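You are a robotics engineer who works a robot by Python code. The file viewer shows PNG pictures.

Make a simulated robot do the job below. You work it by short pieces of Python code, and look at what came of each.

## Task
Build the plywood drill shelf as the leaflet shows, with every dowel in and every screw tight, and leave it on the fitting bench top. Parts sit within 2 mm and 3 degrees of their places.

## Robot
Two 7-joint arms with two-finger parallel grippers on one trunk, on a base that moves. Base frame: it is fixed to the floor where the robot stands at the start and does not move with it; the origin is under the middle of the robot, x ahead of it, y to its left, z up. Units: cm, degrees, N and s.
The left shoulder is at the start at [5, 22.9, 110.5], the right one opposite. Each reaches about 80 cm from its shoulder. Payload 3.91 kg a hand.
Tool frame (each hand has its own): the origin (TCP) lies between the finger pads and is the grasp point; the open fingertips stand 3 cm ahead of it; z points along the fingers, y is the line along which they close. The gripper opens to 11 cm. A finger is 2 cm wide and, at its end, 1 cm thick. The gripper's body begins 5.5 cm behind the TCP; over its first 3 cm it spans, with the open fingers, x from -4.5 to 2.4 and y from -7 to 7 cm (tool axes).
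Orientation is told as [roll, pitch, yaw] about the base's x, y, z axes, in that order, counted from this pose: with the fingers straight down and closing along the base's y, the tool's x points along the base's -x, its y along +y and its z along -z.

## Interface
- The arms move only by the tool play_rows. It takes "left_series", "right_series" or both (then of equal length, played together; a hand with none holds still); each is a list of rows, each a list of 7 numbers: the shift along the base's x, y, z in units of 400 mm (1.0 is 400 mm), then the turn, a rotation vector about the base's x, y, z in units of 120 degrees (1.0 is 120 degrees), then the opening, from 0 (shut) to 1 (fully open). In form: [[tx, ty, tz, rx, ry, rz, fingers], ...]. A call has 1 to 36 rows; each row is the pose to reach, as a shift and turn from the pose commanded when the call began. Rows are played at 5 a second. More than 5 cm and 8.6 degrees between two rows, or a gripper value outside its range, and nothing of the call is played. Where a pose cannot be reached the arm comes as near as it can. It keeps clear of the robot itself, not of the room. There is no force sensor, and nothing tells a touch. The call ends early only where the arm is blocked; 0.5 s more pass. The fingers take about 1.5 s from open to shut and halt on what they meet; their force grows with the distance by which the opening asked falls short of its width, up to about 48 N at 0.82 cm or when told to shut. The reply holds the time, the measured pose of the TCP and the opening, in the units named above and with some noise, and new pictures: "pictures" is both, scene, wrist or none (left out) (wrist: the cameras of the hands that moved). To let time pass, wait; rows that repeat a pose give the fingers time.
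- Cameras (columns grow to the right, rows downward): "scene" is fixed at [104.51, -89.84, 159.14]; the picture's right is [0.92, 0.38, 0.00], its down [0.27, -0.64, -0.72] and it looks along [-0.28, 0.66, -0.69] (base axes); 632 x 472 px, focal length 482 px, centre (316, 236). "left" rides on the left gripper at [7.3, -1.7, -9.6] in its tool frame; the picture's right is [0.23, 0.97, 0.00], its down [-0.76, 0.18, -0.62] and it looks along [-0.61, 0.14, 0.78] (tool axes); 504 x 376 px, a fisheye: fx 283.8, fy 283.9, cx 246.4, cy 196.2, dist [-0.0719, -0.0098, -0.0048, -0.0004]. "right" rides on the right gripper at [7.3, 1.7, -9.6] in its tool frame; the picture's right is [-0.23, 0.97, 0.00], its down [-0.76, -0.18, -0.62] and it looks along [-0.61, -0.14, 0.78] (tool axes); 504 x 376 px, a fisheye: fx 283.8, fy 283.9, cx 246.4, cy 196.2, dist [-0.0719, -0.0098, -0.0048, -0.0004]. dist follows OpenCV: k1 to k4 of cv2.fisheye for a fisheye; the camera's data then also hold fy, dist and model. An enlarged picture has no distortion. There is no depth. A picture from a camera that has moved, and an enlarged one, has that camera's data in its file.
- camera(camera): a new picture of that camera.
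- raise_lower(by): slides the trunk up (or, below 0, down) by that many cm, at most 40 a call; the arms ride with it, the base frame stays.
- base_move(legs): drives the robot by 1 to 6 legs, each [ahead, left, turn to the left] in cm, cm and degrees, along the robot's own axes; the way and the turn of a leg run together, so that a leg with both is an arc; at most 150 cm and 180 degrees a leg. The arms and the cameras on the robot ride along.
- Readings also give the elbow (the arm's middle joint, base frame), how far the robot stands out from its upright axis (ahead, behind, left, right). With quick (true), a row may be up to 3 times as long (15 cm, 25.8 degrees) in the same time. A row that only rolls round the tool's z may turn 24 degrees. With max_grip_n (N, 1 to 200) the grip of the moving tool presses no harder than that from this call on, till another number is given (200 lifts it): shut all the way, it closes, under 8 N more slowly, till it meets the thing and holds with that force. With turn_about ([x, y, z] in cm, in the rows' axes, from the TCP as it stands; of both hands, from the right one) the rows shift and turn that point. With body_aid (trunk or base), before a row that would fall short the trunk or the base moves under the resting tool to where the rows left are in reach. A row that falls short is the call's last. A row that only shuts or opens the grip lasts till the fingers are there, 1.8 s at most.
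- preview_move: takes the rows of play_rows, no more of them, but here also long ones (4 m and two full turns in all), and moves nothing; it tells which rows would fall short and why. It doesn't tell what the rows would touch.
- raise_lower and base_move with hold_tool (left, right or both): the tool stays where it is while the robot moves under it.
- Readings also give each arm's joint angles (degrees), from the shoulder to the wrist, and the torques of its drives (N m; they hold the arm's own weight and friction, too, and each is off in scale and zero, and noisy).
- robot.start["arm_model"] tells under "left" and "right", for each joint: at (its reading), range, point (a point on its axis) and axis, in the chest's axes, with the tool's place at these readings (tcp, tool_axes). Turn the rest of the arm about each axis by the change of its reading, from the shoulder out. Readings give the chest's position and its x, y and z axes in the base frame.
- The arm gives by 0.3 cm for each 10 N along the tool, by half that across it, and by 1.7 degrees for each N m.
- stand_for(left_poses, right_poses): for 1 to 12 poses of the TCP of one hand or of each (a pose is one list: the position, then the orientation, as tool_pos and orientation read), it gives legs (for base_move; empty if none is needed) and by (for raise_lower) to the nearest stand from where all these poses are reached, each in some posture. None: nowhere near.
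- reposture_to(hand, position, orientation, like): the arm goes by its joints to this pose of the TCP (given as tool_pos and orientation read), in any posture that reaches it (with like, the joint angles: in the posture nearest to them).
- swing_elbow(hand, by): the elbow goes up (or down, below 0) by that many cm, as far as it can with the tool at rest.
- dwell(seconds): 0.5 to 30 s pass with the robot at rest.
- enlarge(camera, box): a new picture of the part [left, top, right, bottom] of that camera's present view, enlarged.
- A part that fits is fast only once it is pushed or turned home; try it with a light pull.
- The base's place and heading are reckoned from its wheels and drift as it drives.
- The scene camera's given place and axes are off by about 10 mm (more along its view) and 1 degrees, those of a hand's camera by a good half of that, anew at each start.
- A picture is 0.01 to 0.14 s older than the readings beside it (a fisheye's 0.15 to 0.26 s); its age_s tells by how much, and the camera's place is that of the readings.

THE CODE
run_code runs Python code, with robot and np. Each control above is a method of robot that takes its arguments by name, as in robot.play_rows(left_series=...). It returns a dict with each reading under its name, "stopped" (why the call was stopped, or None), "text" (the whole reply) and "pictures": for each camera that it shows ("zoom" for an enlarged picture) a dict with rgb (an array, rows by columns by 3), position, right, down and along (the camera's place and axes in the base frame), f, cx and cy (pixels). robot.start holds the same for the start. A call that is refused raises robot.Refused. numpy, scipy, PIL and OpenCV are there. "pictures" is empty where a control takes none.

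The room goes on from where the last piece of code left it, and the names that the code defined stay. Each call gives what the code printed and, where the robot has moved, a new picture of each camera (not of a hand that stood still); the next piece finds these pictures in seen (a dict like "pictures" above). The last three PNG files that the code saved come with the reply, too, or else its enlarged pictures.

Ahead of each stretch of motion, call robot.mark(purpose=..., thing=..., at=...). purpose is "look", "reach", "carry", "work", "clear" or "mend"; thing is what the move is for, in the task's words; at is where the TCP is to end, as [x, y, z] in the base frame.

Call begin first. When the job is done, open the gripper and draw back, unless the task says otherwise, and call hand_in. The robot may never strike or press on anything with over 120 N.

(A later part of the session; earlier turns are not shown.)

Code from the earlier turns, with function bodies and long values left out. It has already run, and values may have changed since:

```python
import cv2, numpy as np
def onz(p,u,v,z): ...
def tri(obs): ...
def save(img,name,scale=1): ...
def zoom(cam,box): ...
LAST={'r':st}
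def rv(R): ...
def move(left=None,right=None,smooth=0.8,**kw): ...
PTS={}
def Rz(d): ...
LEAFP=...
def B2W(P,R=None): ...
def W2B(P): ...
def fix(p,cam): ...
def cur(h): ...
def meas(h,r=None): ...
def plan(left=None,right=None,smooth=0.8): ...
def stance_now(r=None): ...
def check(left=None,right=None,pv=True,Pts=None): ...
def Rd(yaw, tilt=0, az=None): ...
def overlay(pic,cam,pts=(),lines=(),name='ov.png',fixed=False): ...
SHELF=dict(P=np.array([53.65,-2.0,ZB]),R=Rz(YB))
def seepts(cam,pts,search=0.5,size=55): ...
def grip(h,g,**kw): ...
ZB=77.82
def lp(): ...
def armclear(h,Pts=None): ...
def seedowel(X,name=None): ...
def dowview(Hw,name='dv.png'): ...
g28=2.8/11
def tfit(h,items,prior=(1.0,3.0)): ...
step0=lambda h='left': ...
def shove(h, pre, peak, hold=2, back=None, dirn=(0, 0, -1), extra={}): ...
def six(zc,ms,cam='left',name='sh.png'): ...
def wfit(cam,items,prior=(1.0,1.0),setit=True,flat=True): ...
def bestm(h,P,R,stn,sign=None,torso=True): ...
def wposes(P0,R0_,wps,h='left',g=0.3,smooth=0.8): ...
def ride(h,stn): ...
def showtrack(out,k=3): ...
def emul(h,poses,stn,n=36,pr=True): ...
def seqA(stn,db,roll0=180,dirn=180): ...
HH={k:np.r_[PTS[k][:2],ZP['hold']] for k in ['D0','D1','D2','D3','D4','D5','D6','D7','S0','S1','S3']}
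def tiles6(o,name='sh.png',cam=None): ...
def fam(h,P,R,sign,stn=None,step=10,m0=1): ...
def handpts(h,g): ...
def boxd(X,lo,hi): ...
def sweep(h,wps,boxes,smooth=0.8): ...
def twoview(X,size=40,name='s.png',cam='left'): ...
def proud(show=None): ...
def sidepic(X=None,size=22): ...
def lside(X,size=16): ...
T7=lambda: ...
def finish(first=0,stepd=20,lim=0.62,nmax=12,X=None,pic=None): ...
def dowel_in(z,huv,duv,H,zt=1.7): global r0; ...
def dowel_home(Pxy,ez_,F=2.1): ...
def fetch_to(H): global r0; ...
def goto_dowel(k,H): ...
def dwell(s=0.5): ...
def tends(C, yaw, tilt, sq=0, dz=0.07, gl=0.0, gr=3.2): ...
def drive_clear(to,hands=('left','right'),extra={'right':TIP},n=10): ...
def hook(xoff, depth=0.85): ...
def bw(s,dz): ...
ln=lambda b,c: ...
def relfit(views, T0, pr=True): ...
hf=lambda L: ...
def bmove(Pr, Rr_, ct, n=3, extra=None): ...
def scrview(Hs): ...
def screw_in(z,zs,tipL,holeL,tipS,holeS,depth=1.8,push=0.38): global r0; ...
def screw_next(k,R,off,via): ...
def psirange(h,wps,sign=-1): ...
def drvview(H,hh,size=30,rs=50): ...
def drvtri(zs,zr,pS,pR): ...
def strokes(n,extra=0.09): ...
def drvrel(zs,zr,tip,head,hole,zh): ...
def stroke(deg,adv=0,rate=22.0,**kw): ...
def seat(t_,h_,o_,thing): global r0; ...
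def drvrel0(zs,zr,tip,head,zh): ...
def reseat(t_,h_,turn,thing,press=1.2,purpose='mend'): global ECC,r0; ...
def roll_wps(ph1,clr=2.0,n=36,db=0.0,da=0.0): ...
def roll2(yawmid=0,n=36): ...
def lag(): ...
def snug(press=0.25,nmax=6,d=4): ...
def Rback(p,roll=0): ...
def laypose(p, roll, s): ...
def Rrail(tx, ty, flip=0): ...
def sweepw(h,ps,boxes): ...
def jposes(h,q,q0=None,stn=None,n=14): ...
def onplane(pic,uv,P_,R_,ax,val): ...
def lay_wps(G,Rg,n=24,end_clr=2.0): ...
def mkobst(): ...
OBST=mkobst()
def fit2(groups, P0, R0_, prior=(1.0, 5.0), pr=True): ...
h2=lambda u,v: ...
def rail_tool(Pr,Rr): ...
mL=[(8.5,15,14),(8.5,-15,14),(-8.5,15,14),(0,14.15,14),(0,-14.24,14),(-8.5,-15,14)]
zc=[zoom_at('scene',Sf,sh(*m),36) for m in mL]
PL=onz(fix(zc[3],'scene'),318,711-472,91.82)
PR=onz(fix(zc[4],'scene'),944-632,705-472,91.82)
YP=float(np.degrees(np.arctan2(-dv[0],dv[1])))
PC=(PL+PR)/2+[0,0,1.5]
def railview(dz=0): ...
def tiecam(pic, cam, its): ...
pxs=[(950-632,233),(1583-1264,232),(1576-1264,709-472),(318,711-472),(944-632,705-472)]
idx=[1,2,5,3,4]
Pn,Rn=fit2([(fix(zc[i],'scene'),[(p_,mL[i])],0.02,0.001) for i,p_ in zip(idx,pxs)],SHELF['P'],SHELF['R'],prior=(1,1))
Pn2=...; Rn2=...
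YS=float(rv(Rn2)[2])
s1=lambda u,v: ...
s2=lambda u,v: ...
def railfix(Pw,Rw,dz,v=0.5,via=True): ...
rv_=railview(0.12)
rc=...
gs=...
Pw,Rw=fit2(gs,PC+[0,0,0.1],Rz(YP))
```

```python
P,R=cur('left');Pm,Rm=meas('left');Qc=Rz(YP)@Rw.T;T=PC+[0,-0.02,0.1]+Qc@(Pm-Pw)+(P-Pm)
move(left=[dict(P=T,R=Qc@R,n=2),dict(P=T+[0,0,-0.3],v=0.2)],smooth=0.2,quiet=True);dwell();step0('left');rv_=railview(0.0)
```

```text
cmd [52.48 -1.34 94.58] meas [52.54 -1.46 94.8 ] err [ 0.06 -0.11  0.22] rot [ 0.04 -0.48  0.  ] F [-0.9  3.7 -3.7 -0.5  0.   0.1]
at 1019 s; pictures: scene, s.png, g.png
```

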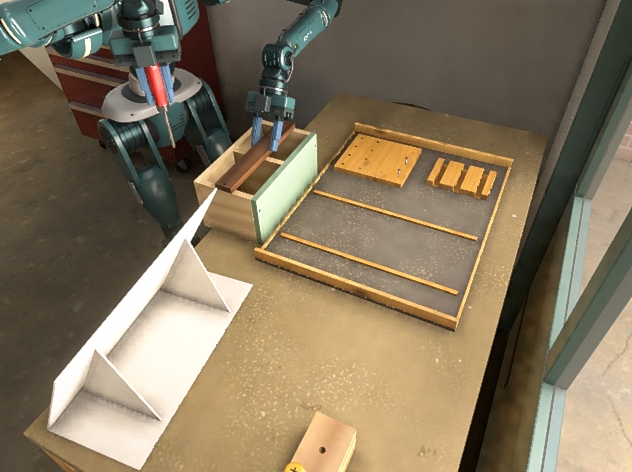

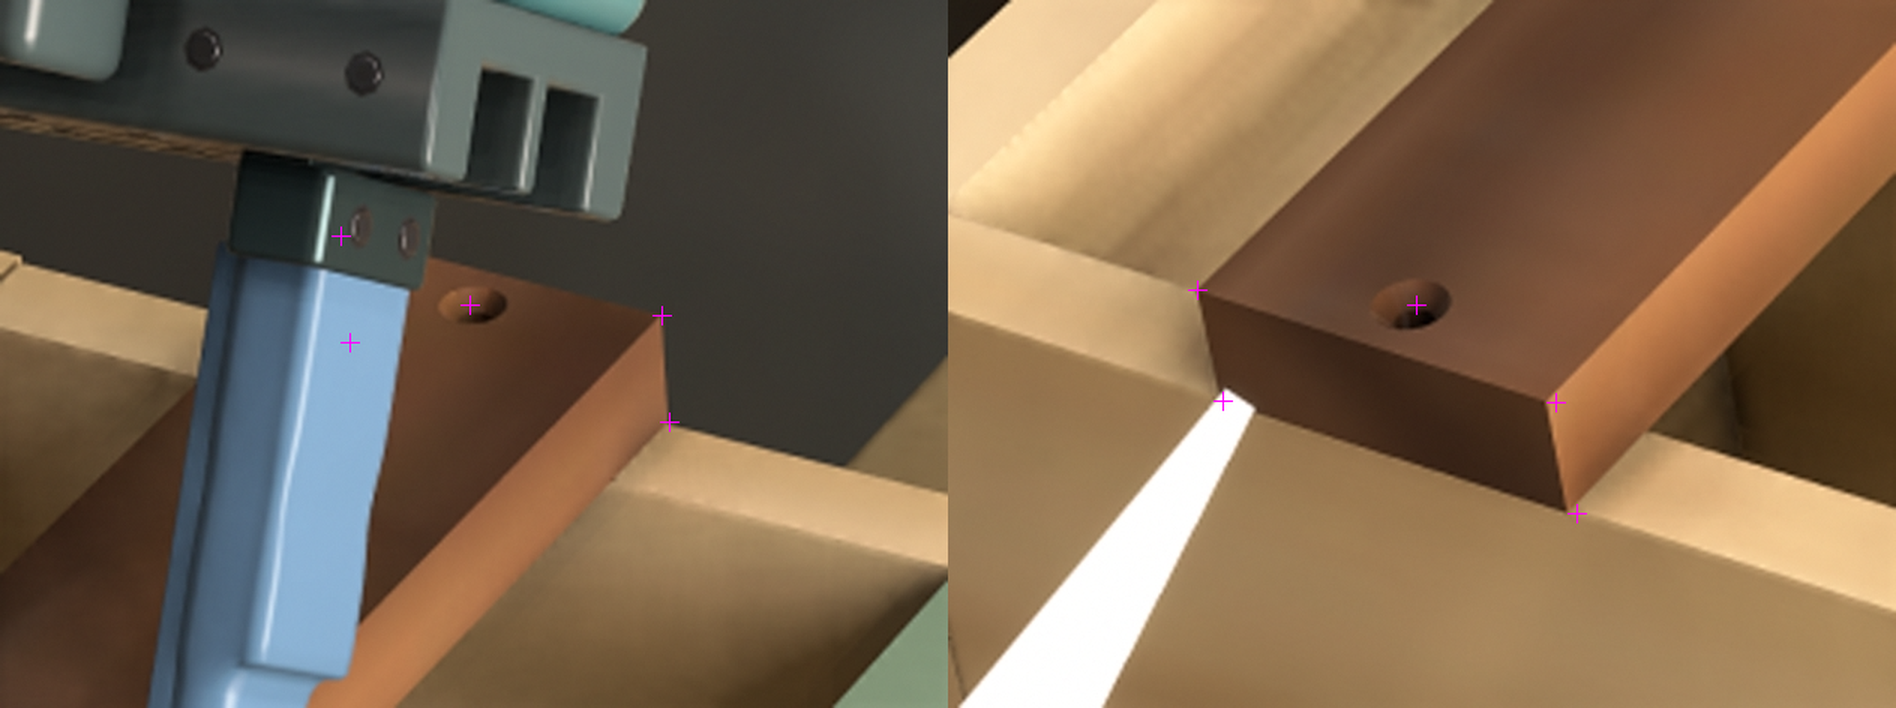

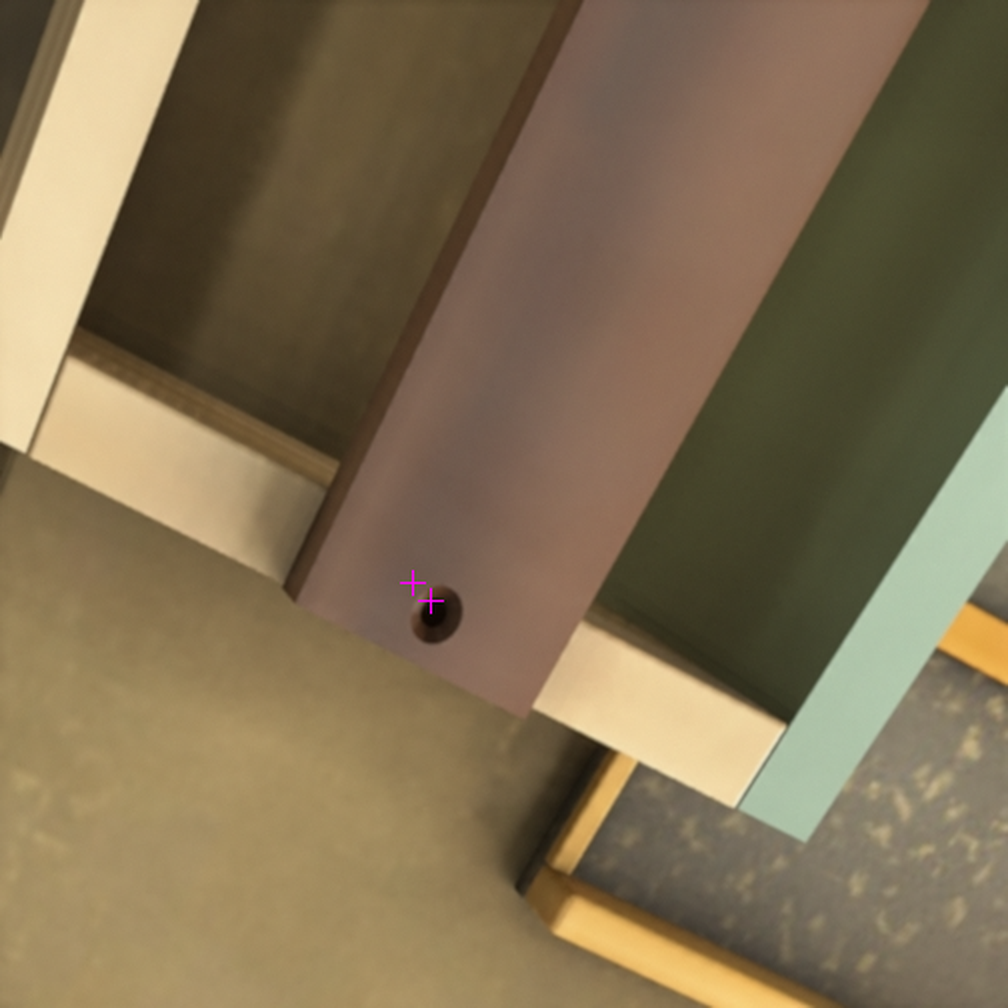

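```python
P,R=cur('left')
robot.mark(purpose='clear',thing='rail',at=W2B(P+[0,0,4]).tolist())
move(left=[dict(P=P+[0.03,-0.03,0.17],n=1),dict(g=0.55,n=4)],smooth=0.2,quiet=True)
for az in (-15,-25,-35):
    Rs=Rd(az,22,az);print(az,[round(float(bestm('left',PTS[k]-1.95*Rs[:,2],Rs,stance_now(),-1)[0])) for k in('S3','S4')])
RS3=Rd(-20,22,-20);G=PTS['S3']-1.95*RS3[:,2]+[0.3,-0.3,0.06]
wl=[dict(P=P+[0,0,3.5],v=2),dict(P=[66,6,101],R=Rd(-55,25,-55),g=g28),dict(P=G+[-2,0,8],R=RS3),dict(P=G+[0,0,4.0],v=2.2)]
sweep('left',wl,[((-8.5,-15,0),(8.5,15,14)),((-2.25,-15,14),(2.25,15,15.5))]);check(left=wl,Pts=OBST)
robot.mark(purpose='reach',thing='screw',at=W2B(G).tolist())
move(left=wl,smooth=0.5);dwell()
o=seepts('left',[(k,HH[k],0.85) for k in ('D4','D5','D6')]+[(k,HH[k],0.45) for k in ('S0','S1')],search=0.9,size=50)
rv_=railview(0.0)
z=zoom('left',[170,20,330,180]);save(overlay(z,'left',[PTS['S3'],HH['S3']],name=None),'g.png',2)
```

```text
-15 [45, 50]
-25 [45, 49]
-35 [43, 47]
sweep [-0.1, 0.3, 1.2, 2.0, 2.6, 3.7, 5.1, 5.6, 6.3, 7.5, 9.5, 9.4, 9.3, 9.6, 9.9, 10.3]
left n 16 min margin 29.6 min clear 0.8 max jump 9 end q [71.0, 28.0, -85.0, 52.0, 69.0, -57.0, 28.0] E [ 53.8  34.7 113.1] psi -94.0
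every row is in reach
left [78.63, 7.11, 88.43] [-0.1, -21.7, -25.6] w 2.82 err [-0.   -0.03  0.06] [ 0.05  0.31 -0.11] q [73.2, 27.0, -89.4, 51.0, 72.5, -55.3, 27.5]
left D4 fail
left D5 fail
left D6 fail
left S0 72 [78.73 13.76 80.31] d [ 0.37 -0.32  0.  ]
left S1 72 [79.14 19.74 80.31] d [ 0.53 -0.39  0.  ]
at 1025 s; pictures: scene, left, s.png, g.png
```

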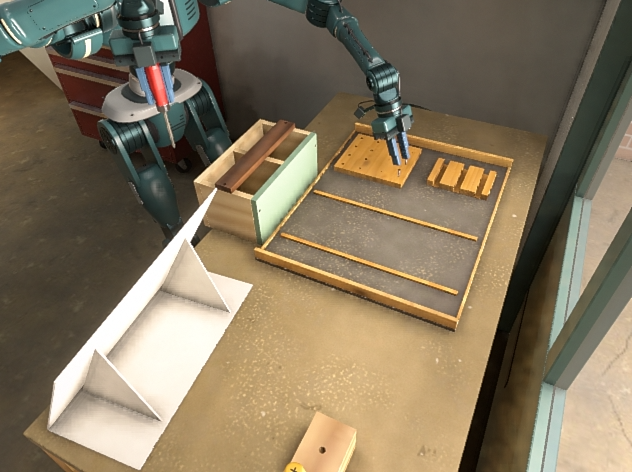

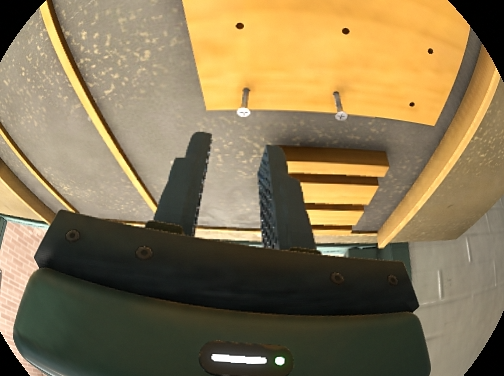

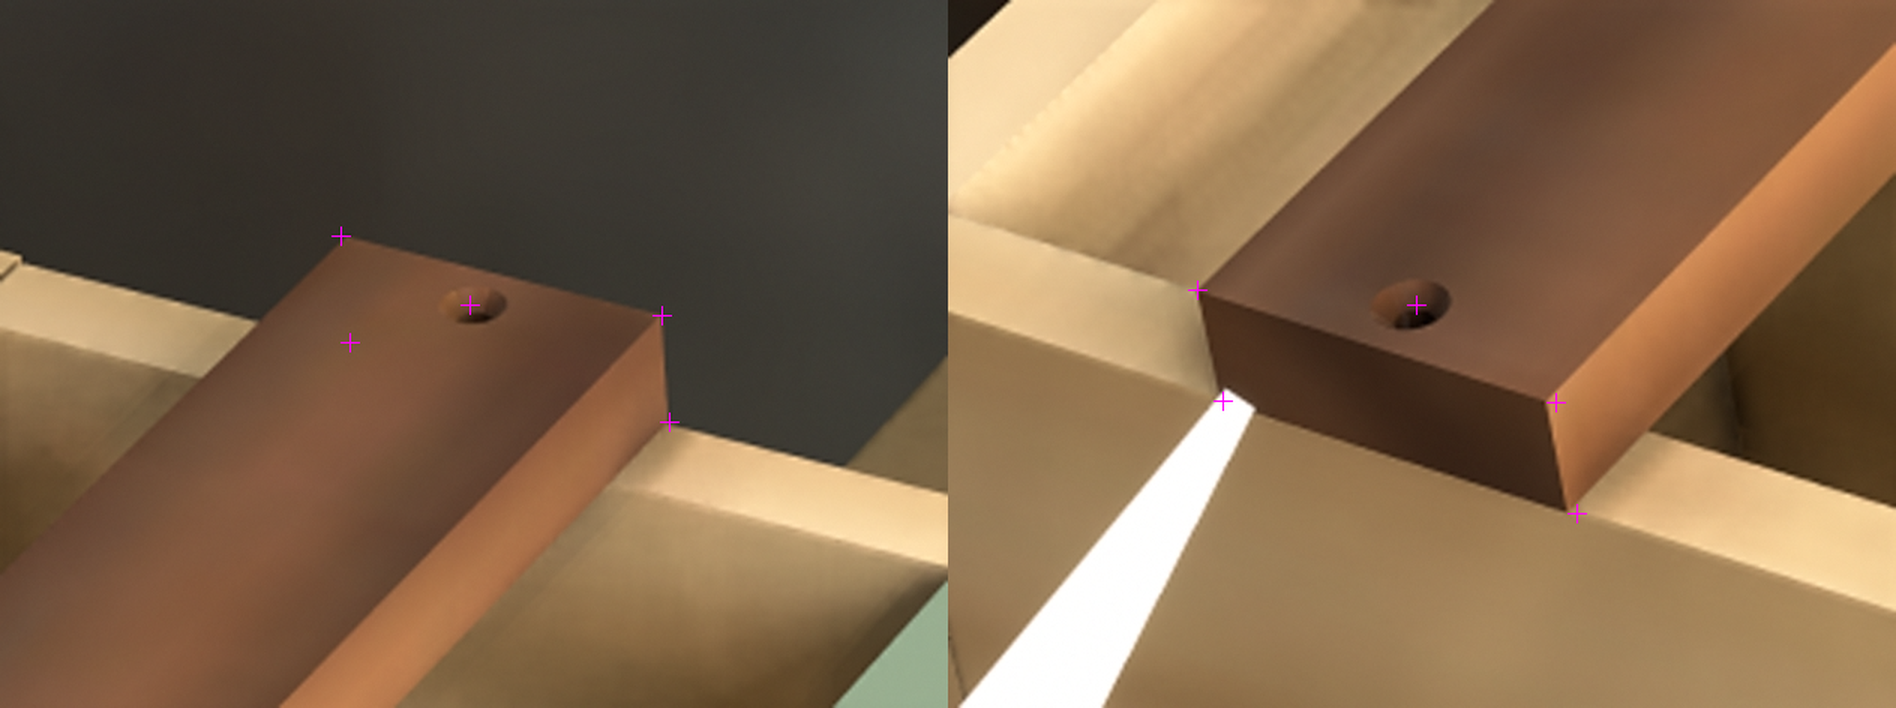

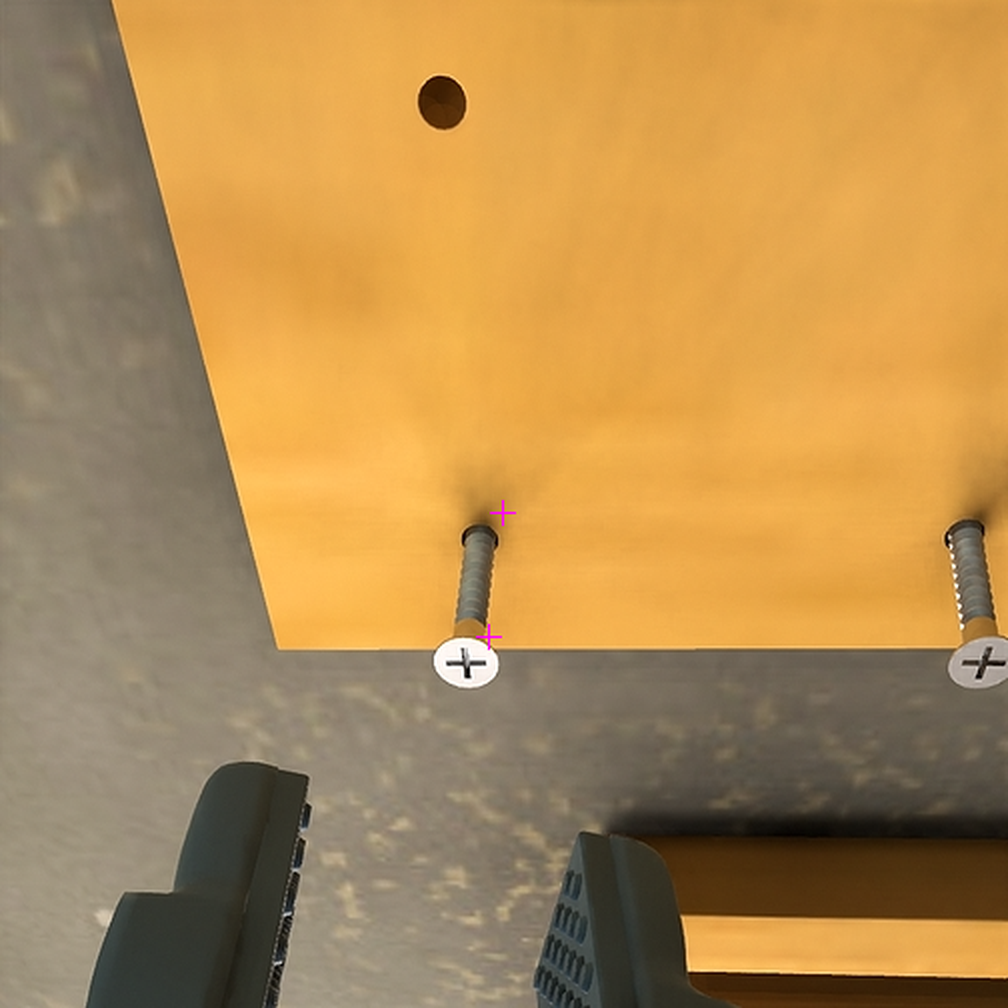

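```python
zf=fix(z,'left');hd=onz(zf,466/2,662/2,82.5);ho=onz(zf,480/2,538/2,80.31);hd4=onz(zf,982/2,662/2,82.5);print(hd,ho,hd4,hd-PTS['S3'],hd4-PTS['S4'])
G=hd-1.95*RS3[:,2]+[0,0,0.03]
move(left=[dict(P=G+[0,0,2.2],v=1.6),dict(P=G,v=1.2)],smooth=0.4,quiet=True);dwell();step0('left')
z=zoom('left',[190,60,310,180]);save(z['rgb'],'g.png',2)
```

```text
[83.72 13.43 82.5 ] [83.7  13.43 80.31] [84.13 19.4  82.5 ] [ 0.37 -0.32 -0.  ] [ 0.39 -0.34  0.  ]
cmd [83.04 13.68 84.34] meas [83.09 13.66 84.53] err [ 0.05 -0.02  0.19] rot [0.03 0.09 0.02] F [1.2 1.1 2.3 0.3 0.4 0.1]
at 1027 s; pictures: scene, left, g.png
```

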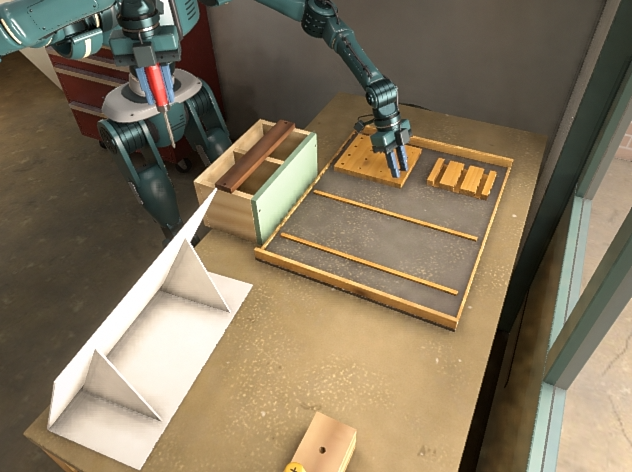

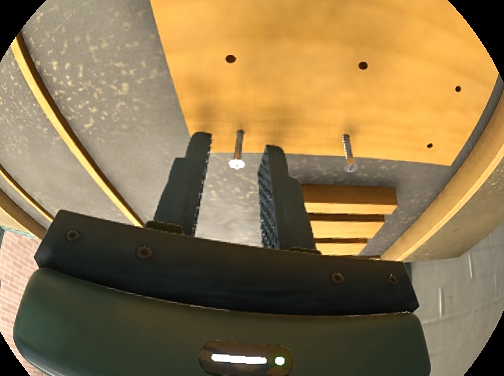

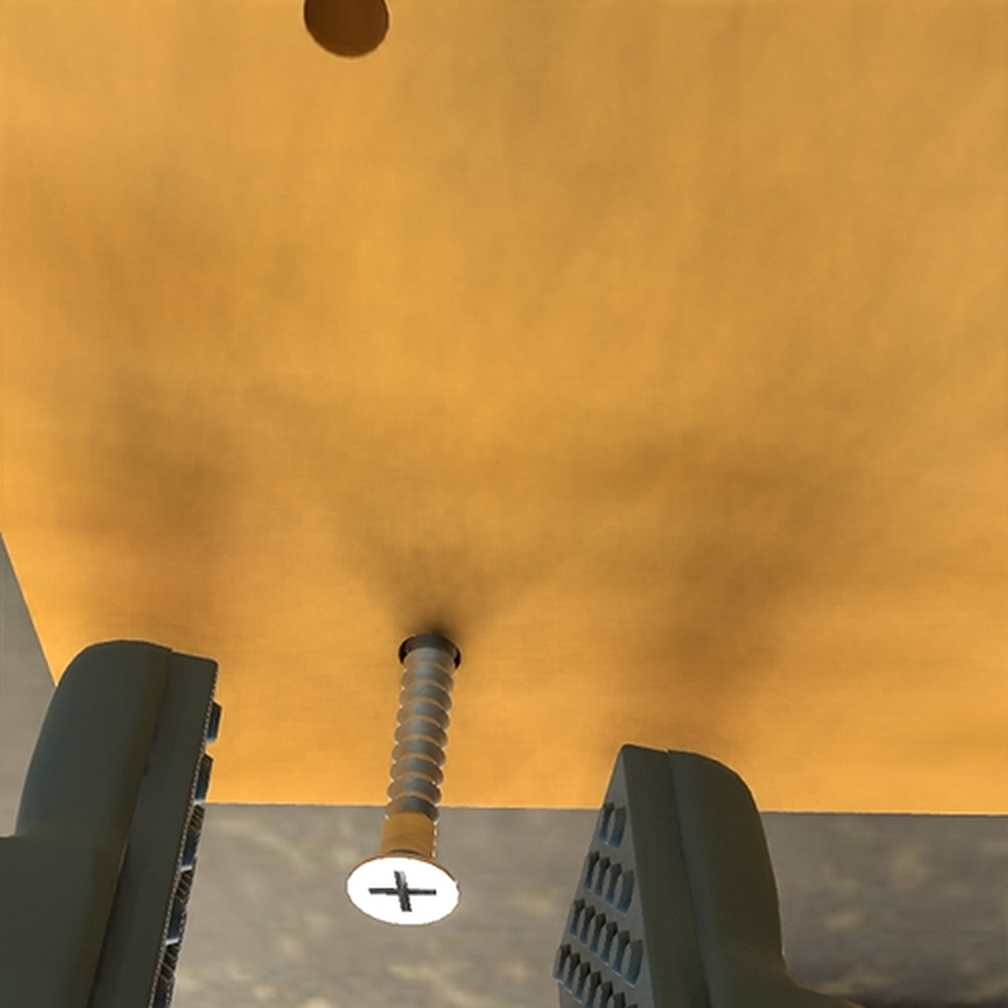

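```python
grip('left',0.0);P,R=cur('left')
za=zoom('left',[190,60,310,180])
Hs=PR+[0.25,-0.35,1.5];RR=Rd(-80,22,-80);T=Hs+[0,0,4.7]-1.95*RR[:,2]
wl=[dict(P=P+[0,0,3],v=1.5),dict(P=P+[-3,-3,11],v=4),dict(P=[66,-4,101],R=Rd(-55,22,-55)),dict(P=T+[1,2,2],R=RR),dict(P=T,v=1.5)]
boxR=[((-8.5,-15,0),(8.5,15,14)),((-2.25,-15,14),(2.25,15,15.5))]
sweep('left',wl,boxR);check(left=wl,Pts=LEAFP);print(cur('right')[0],T)
```

```text
left [78.76, 7.1, 84.54] [0.0, -21.9, -25.5] w 0.59 err [ 0.06 -0.01  0.2 ] [0.04 0.09 0.02] q [69.2, 23.5, -88.6, 43.8, 72.2, -51.2, 24.4]
sweep [9.7, 9.8, 9.8, 9.2, 9.1, 9.3, 9.5, 10.1, 9.3, 7.9, 6.8, 6.3, 6.3, 5.3, 5.2, 4.7, 3.8, 3.4]
left n 18 min margin 18.9 min clear 12.2 max jump 7 end q [86.0, -4.0, -94.0, 74.0, 80.0, -65.0, 19.0] E [ 52.   17.5 119.8] psi -90.0
every row is in reach
[ 44.31 -24.65 118.09] [ 51.33 -19.41  99.83]
at 1027 s; pictures: scene, left, 2364_zoom.png
```

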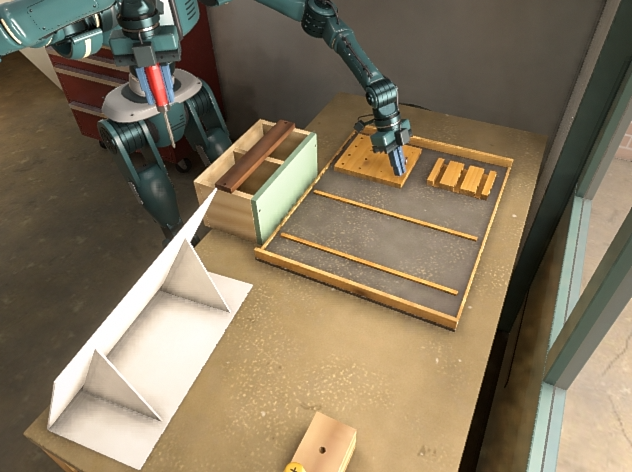

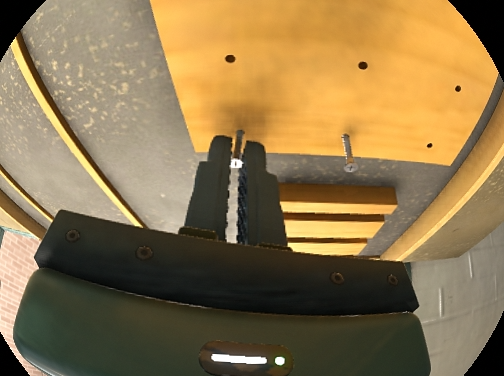

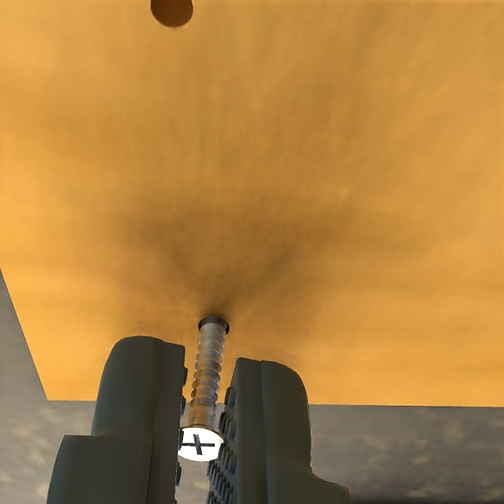

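```python
Pr,Rr=cur('right');PK=Pr+[-3,-6,2.5]
def drvclear(ps,Pk):
    seg=np.array([Pk+[0,0,z_] for z_ in np.linspace(-14,14,15)]);rad=np.where(seg[:,2]<Pk[2]-4,0.5,np.where(seg[:,2]<Pk[2]+5,2.8,8))
    o=[]
    for P_,R_,g_ in ps:
        P_,R_=B2W(P_,R_);X=np.concatenate([P_+np.concatenate(handpts('left',g_))@R_.T]);d=(np.linalg.norm(X[:,None]-seg[None],axis=2)-rad).min()
        W=np.array([P_-t*R_[:,2] for t in (12,16,20,24)]);o.append(round(float(min(d,(np.linalg.norm(W[:,None]-seg[None],axis=2)-rad).min()-5)),1))
    return o
print(drvclear(plan(left=wl)['left'],PK));check(right=[dict(P=PK)],Pts=OBST)
robot.mark(purpose='carry',thing='screw',at=W2B(T).tolist())
move(left=wl,right=[dict(P=PK,n=4),dict(P=PK,n=8)],smooth=0.6);dwell()
z,zs=scrview(Hs)
```

```text
[48.0, 47.5, 46.1, 43.8, 41.2, 38.5, 35.8, 33.0, 30.3, 27.0, 23.5, 20.2, 17.2, 14.5, 11.5, 9.9, 8.7, 8.2]
right n 3 min margin 5.7 min clear 19.7 max jump 5 end q [114.0, 62.0, -88.0, 104.0, -72.0, 109.0, -95.0] E [ 15.4 -41.8 129.1] psi 96.0
every row is in reach
left [43.92, -22.81, 99.83] [0.1, -21.8, -85.9] w 0.59 err [-0.04 -0.04  0.  ] [ 0.21 -0.08 -0.34] q [82.7, -4.6, -89.7, 73.6, 76.1, -67.9, 17.7]
right [32.84, -33.16, 120.72] [0.1, 0.2, -63.7] w 2.67 err [-0.07 -0.17  0.13] [0. 0. 0.] q [113.4, 62.1, -87.1, 104.3, -72.6, 109.7, -94.8]
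at 1032 s; pictures: scene, right, left, g.png, s.png
```

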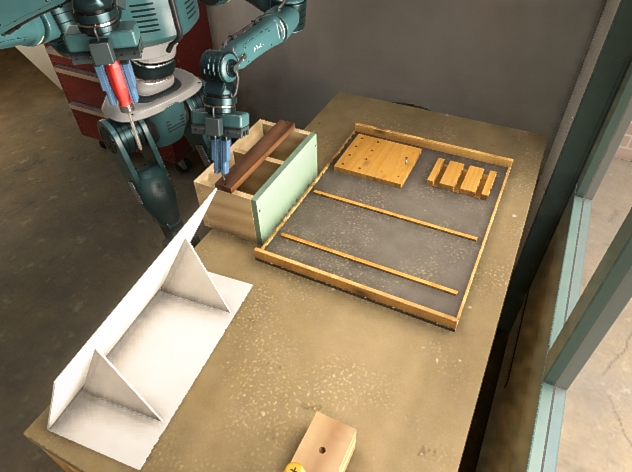

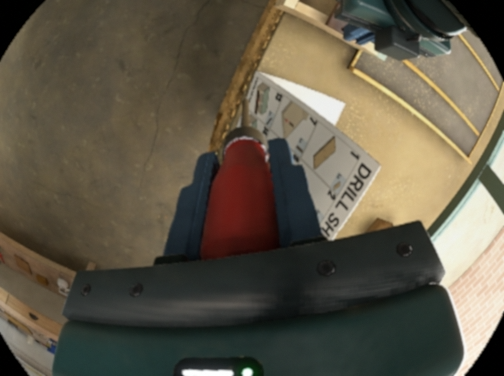

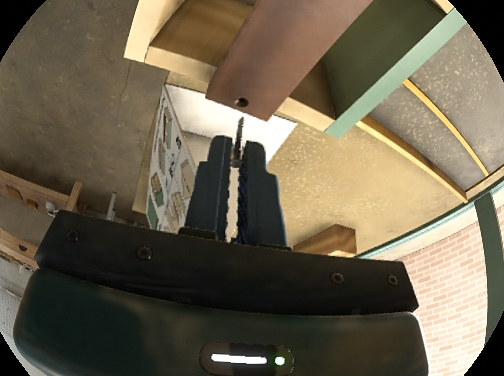

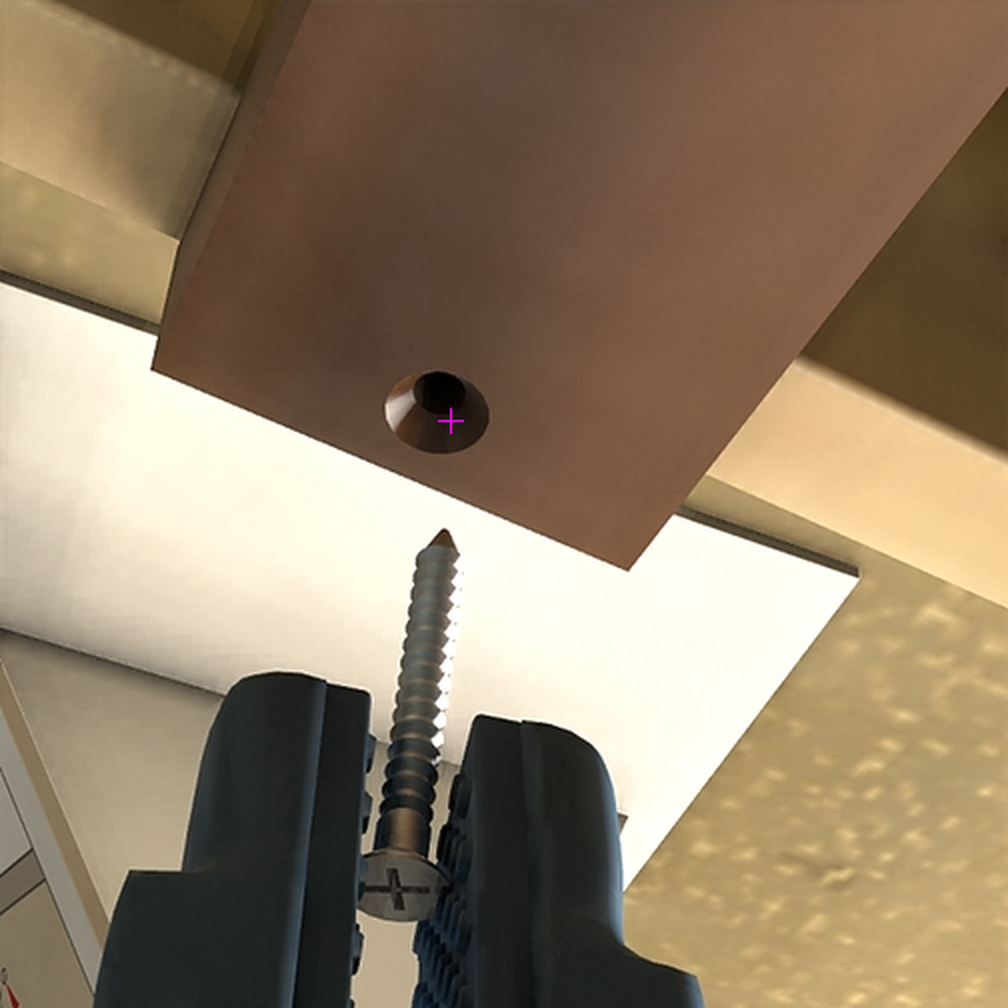

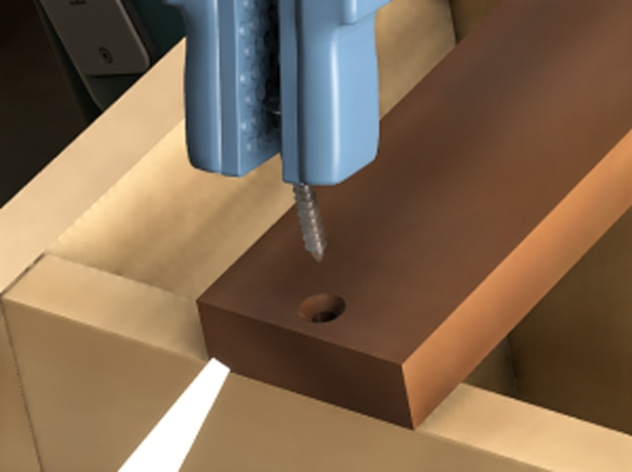

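```python
def scrrel(z,zs,tipL,holeL,tipS,holeS,zh=93.32):
    zf=fix(z,'left');sf=dict(fix(zs,'scene'));a=onz(sf,*holeS,zh);b=onz(zf,holeL[0]/2,holeL[1]/2,zh);sf['position']=np.array(sf['position'])+b-a
    t_,e=tri([(zf,tipL[0]/2,tipL[1]/2),(sf,*tipS)]);Pm,Rm=meas('left');print('arm-world',(b-a).round(2),'err',np.round(e,2),'tip in tool',Rm.T@(t_-Pm),'hole-tip',(b-t_).round(2),'hole world',a);return t_,b,a
t_,b_,a_=scrrel(z,zs,(444,529),(436,412),(319,260),(322,308))
aim=(PR-a_)*[1,1,0];print('pilot-hole',aim.round(2))
Pm,Rm=meas('left');ST=Rm.T@(t_-Pm);P,R=cur('left');q=P+b_-t_+aim*0.7
robot.mark(purpose='work',thing='screw',at=W2B(q+[0,0,-1.8]).tolist());r0=LAST['r']
move(left=[dict(P=q+[0,0,0.15],v=0.5)],quiet=True);dwell();step0('left')
Pm,Rm=meas('left');print('tip-hole by readings',(Pm+Rm@ST-b_).round(2))
z,zs=scrview(Hs)
```

```text
arm-world [ 0.15 -0.29  0.  ] err [0.01 0.01] tip in tool [1.28 0.07 5.21] hole-tip [-0.19  0.06 -1.17] hole world [ 51.17 -19.82  93.32]
pilot-hole [ 0.04  0.04 -0.  ]
cmd [ 51.17 -19.32  98.8 ] meas [ 51.07 -19.41  98.96] err [-0.1  -0.09  0.16] rot [ 0.21 -0.06 -0.14] F [-0.3 -0.2 -0.8 -0.1 -0.   0.1]
tip-hole by readings [-0.05 -0.02  0.32]
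at 1034 s; pictures: scene, left, g.png, s.png
```

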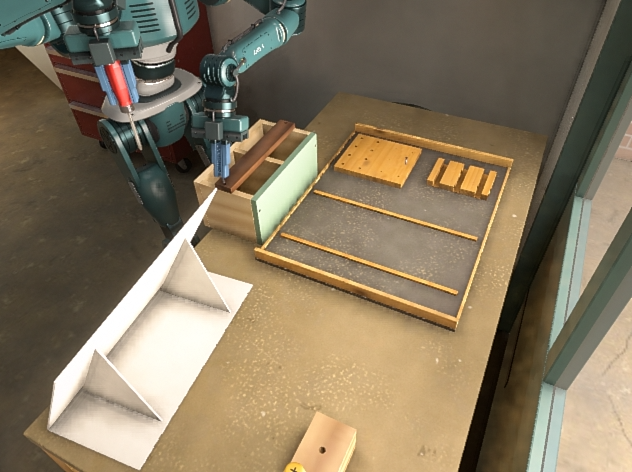

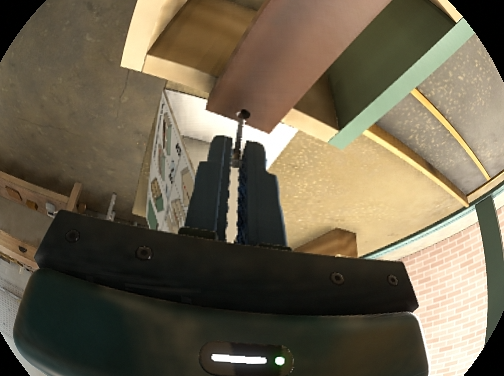

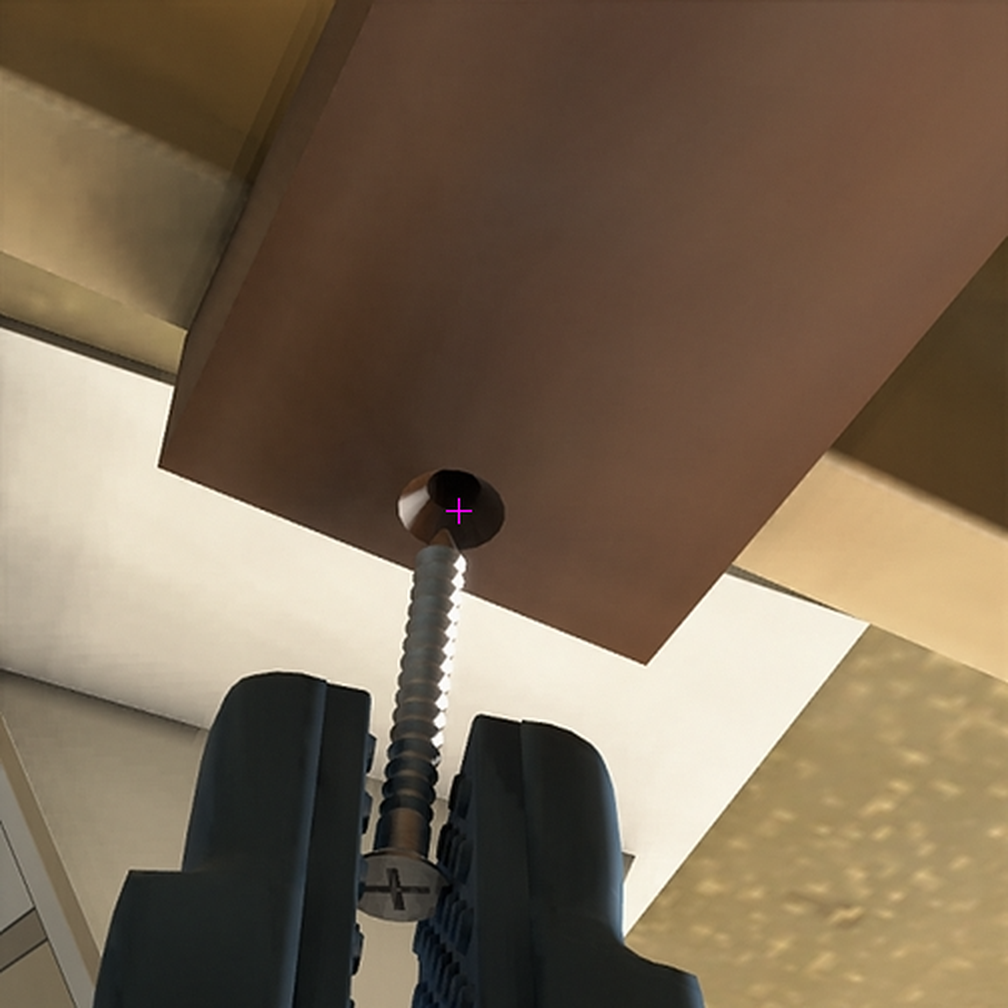

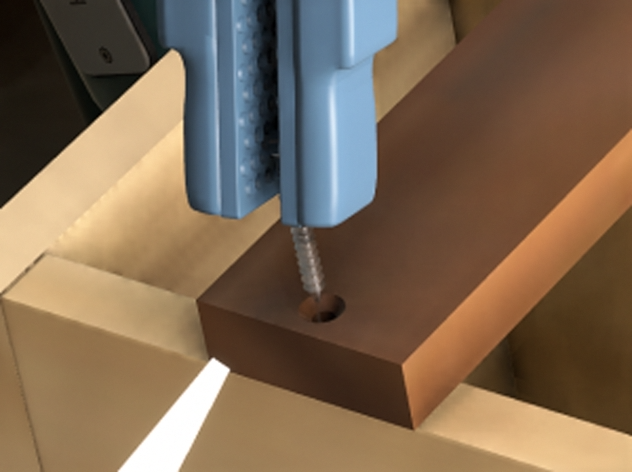

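```python
t_,b_,a_=scrrel(z,zs,(444,529),(451,510),(318,300),(322,308))
P,R=cur('left');Pm0=meas('left')[0];d=b_-t_;q=P+d+aim*0.8;r0=LAST['r']
move(left=[dict(P=q+[0,0,0.1],v=0.3),dict(P=q+[0,0,-1.95],v=0.5)],smooth=0.2,quiet=True);dwell();step0('left')
Pm,Rm=meas('left');print('sunk',(Pm0[2]+d[2]-Pm[2]).round(2),'tip-pilot',(Pm+Rm@ST-b_-aim).round(2))
z,zs=scrview(Hs);rv_=railview(0.0);save(z['rgb'],'z.png',2)
```

```text
arm-world [ 0.25 -0.33  0.  ] err [0. 0.] tip in tool [1.27 0.17 5.36] hole-tip [ 0.03  0.03 -0.19] hole world [ 51.17 -19.82  93.32]
cmd [ 51.23 -19.25  96.66] meas [ 51.26 -19.36  96.98] err [ 0.03 -0.11  0.32] rot [ 0.13 -0.17 -0.1 ] F [ 0.5  0.2 -3.6 -0.1  0.1 -0.1]
sunk 1.79 tip-pilot [ 0.02  0.01 -1.66]
at 1036 s; pictures: scene, left, s.png, g.png, z.png
```

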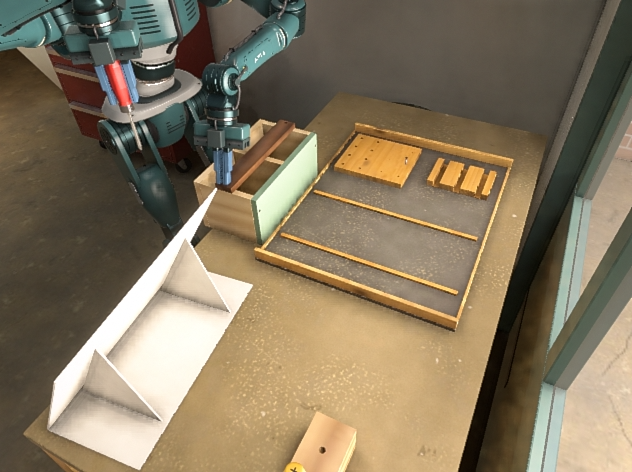

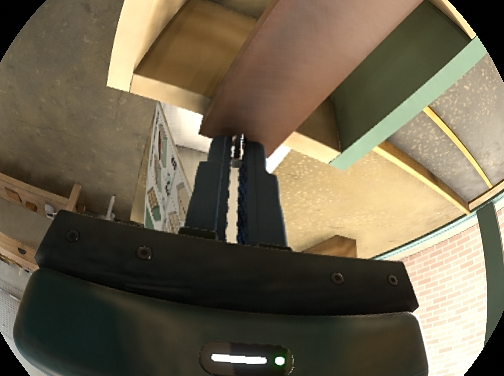

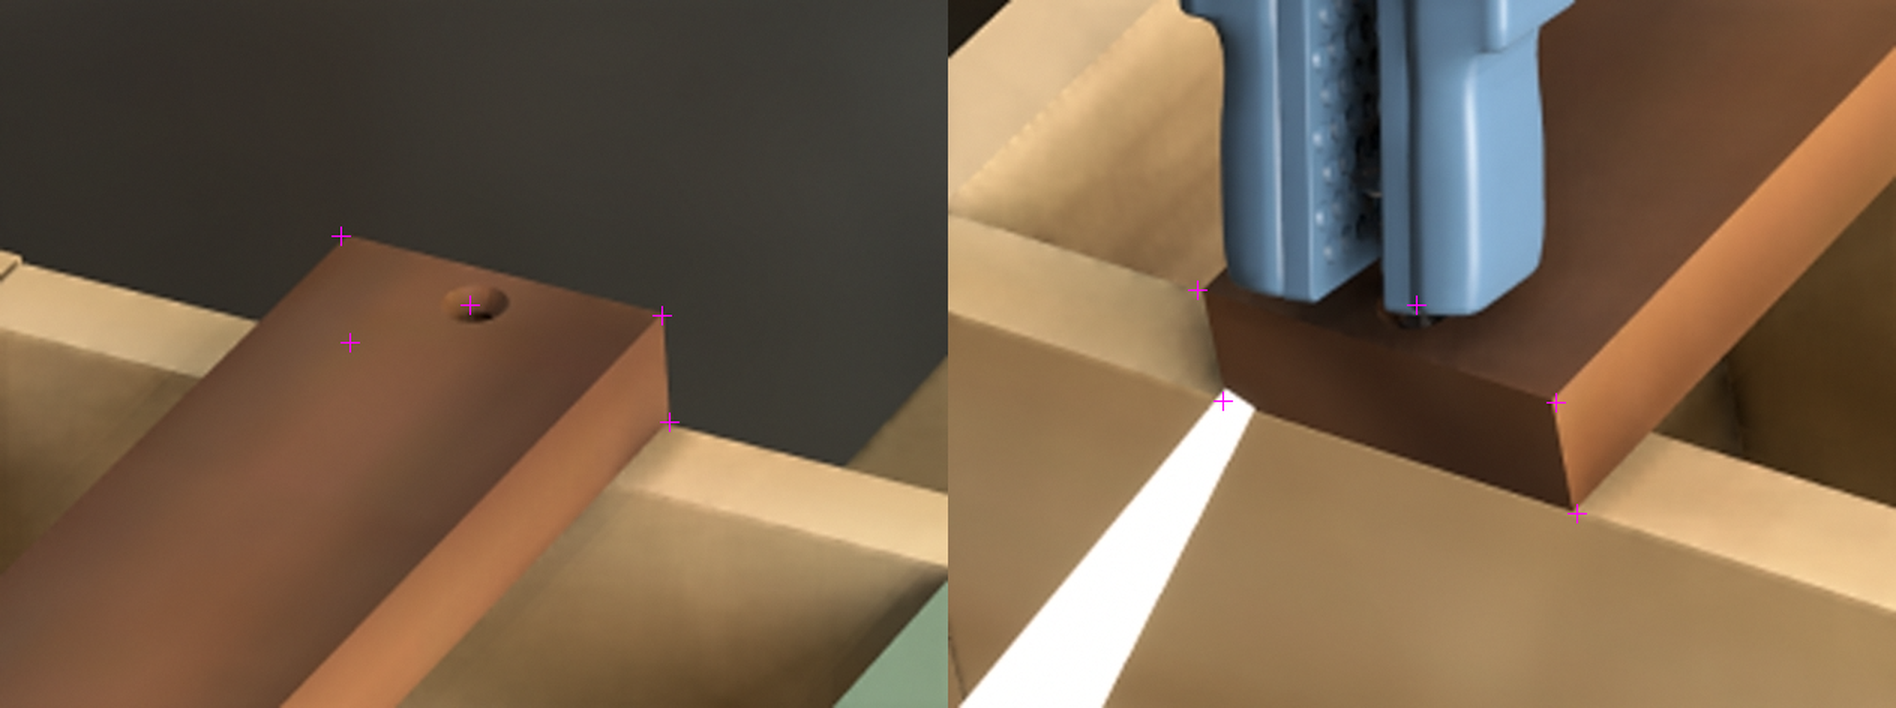

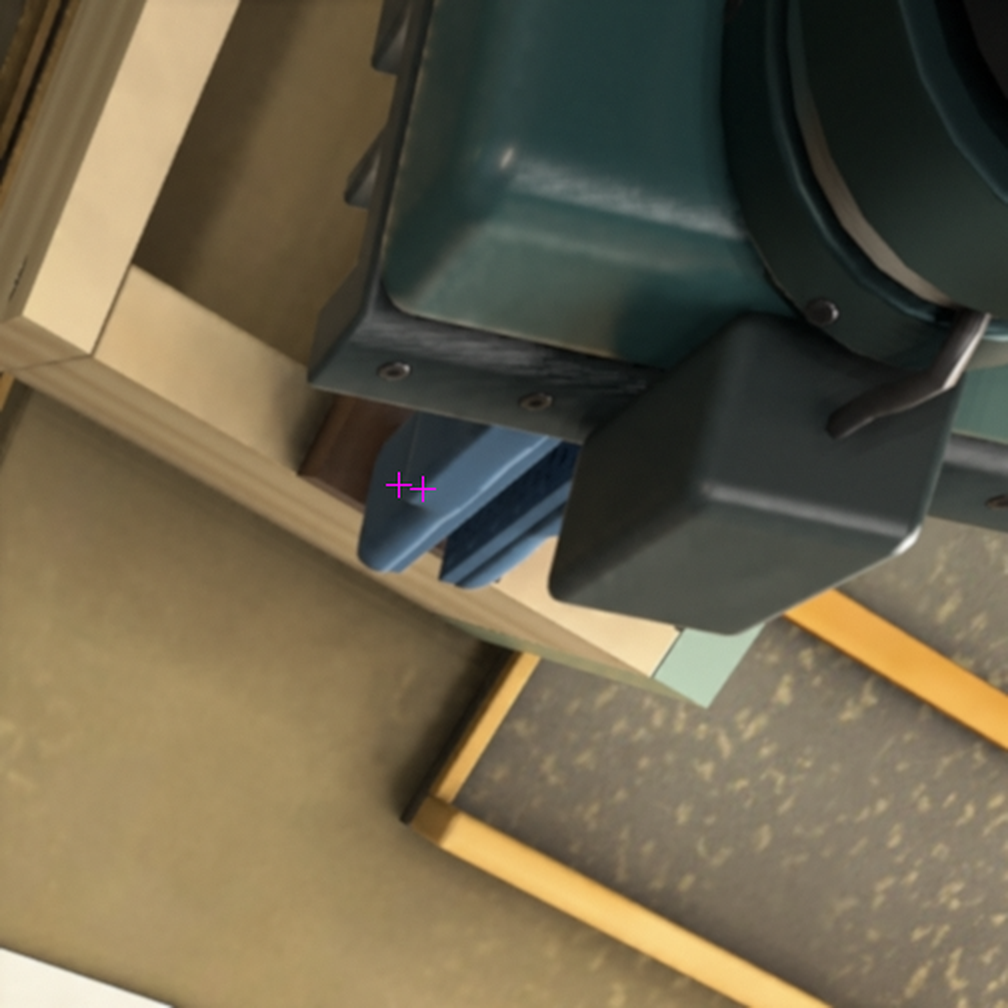

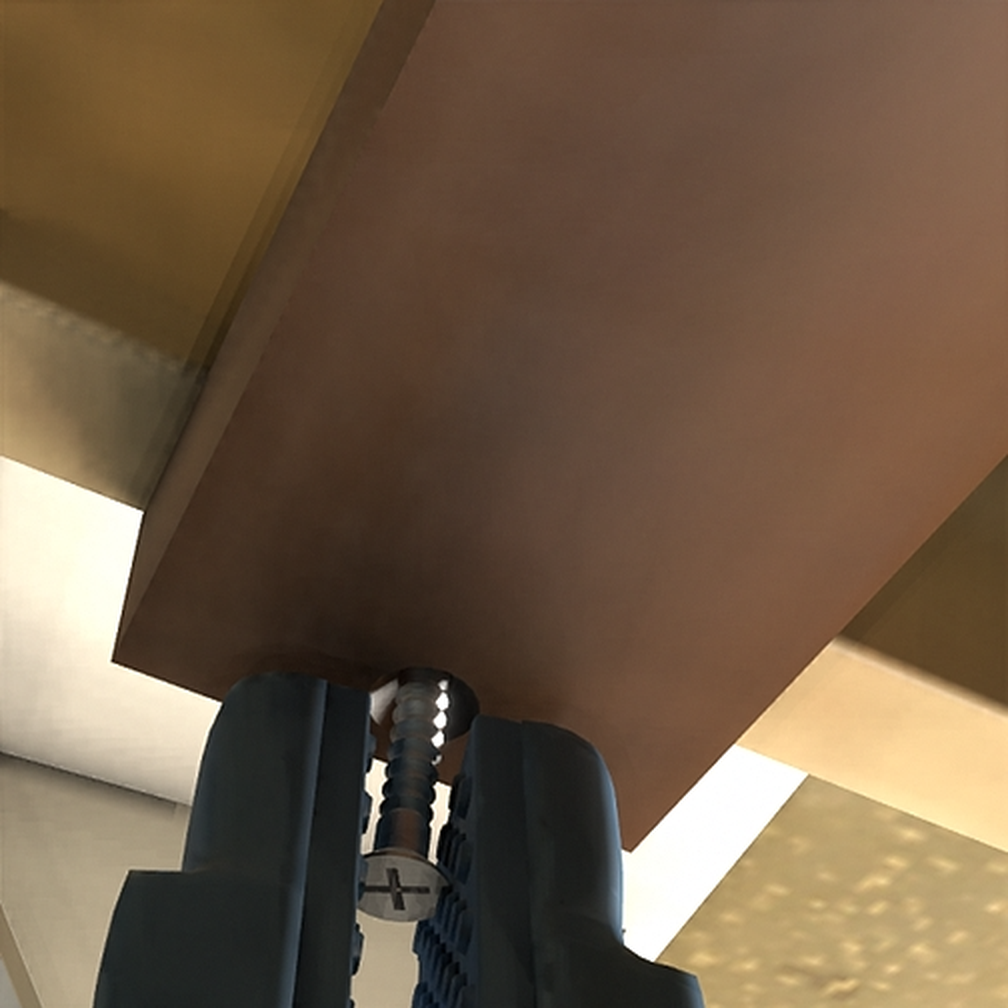

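```python
P,R=cur('left')
robot.mark(purpose='clear',thing='screw',at=W2B(P+[0,0,4]).tolist())
move(left=[dict(P=P+[0,0,0.2],n=1),dict(g=g28,n=3)],smooth=0.2,quiet=True)
G=hd4-1.95*RS3[:,2]+[0,0,-0.05]
wl=[dict(P=P+[0,0,3.6],v=2),dict(P=[66,0,101],R=Rd(-50,22,-50)),dict(P=G+[-1.5,0,8],R=RS3),dict(P=G+[0,0,3.0],v=2.2),dict(P=G,v=1.3)]
sweep('left',wl,boxR);robot.mark(purpose='reach',thing='screw',at=W2B(G).tolist())
move(left=wl,smooth=0.5);dwell()
rv_=railview(0.0);z=zoom('left',[190,60,310,180]);save(z['rgb'],'g.png',2)
```

```text
sweep [0.7, 1.9, 3.3, 3.9, 4.0, 4.7, 5.8, 5.9, 6.3, 7.1, 8.2, 9.8, 10.2, 10.8, 12.1, 13.6, 14.4, 14.6, 14.6, 14.5, 14.5]
left [79.7, 12.91, 84.42] [-0.1, -21.7, -25.8] w 2.74 err [ 0.02 -0.1   0.16] [ 0.05  0.31 -0.31] q [68.3, 31.6, -88.2, 48.5, 74.7, -49.8, 19.9]
at 1042 s; pictures: scene, left, s.png, g.png
```

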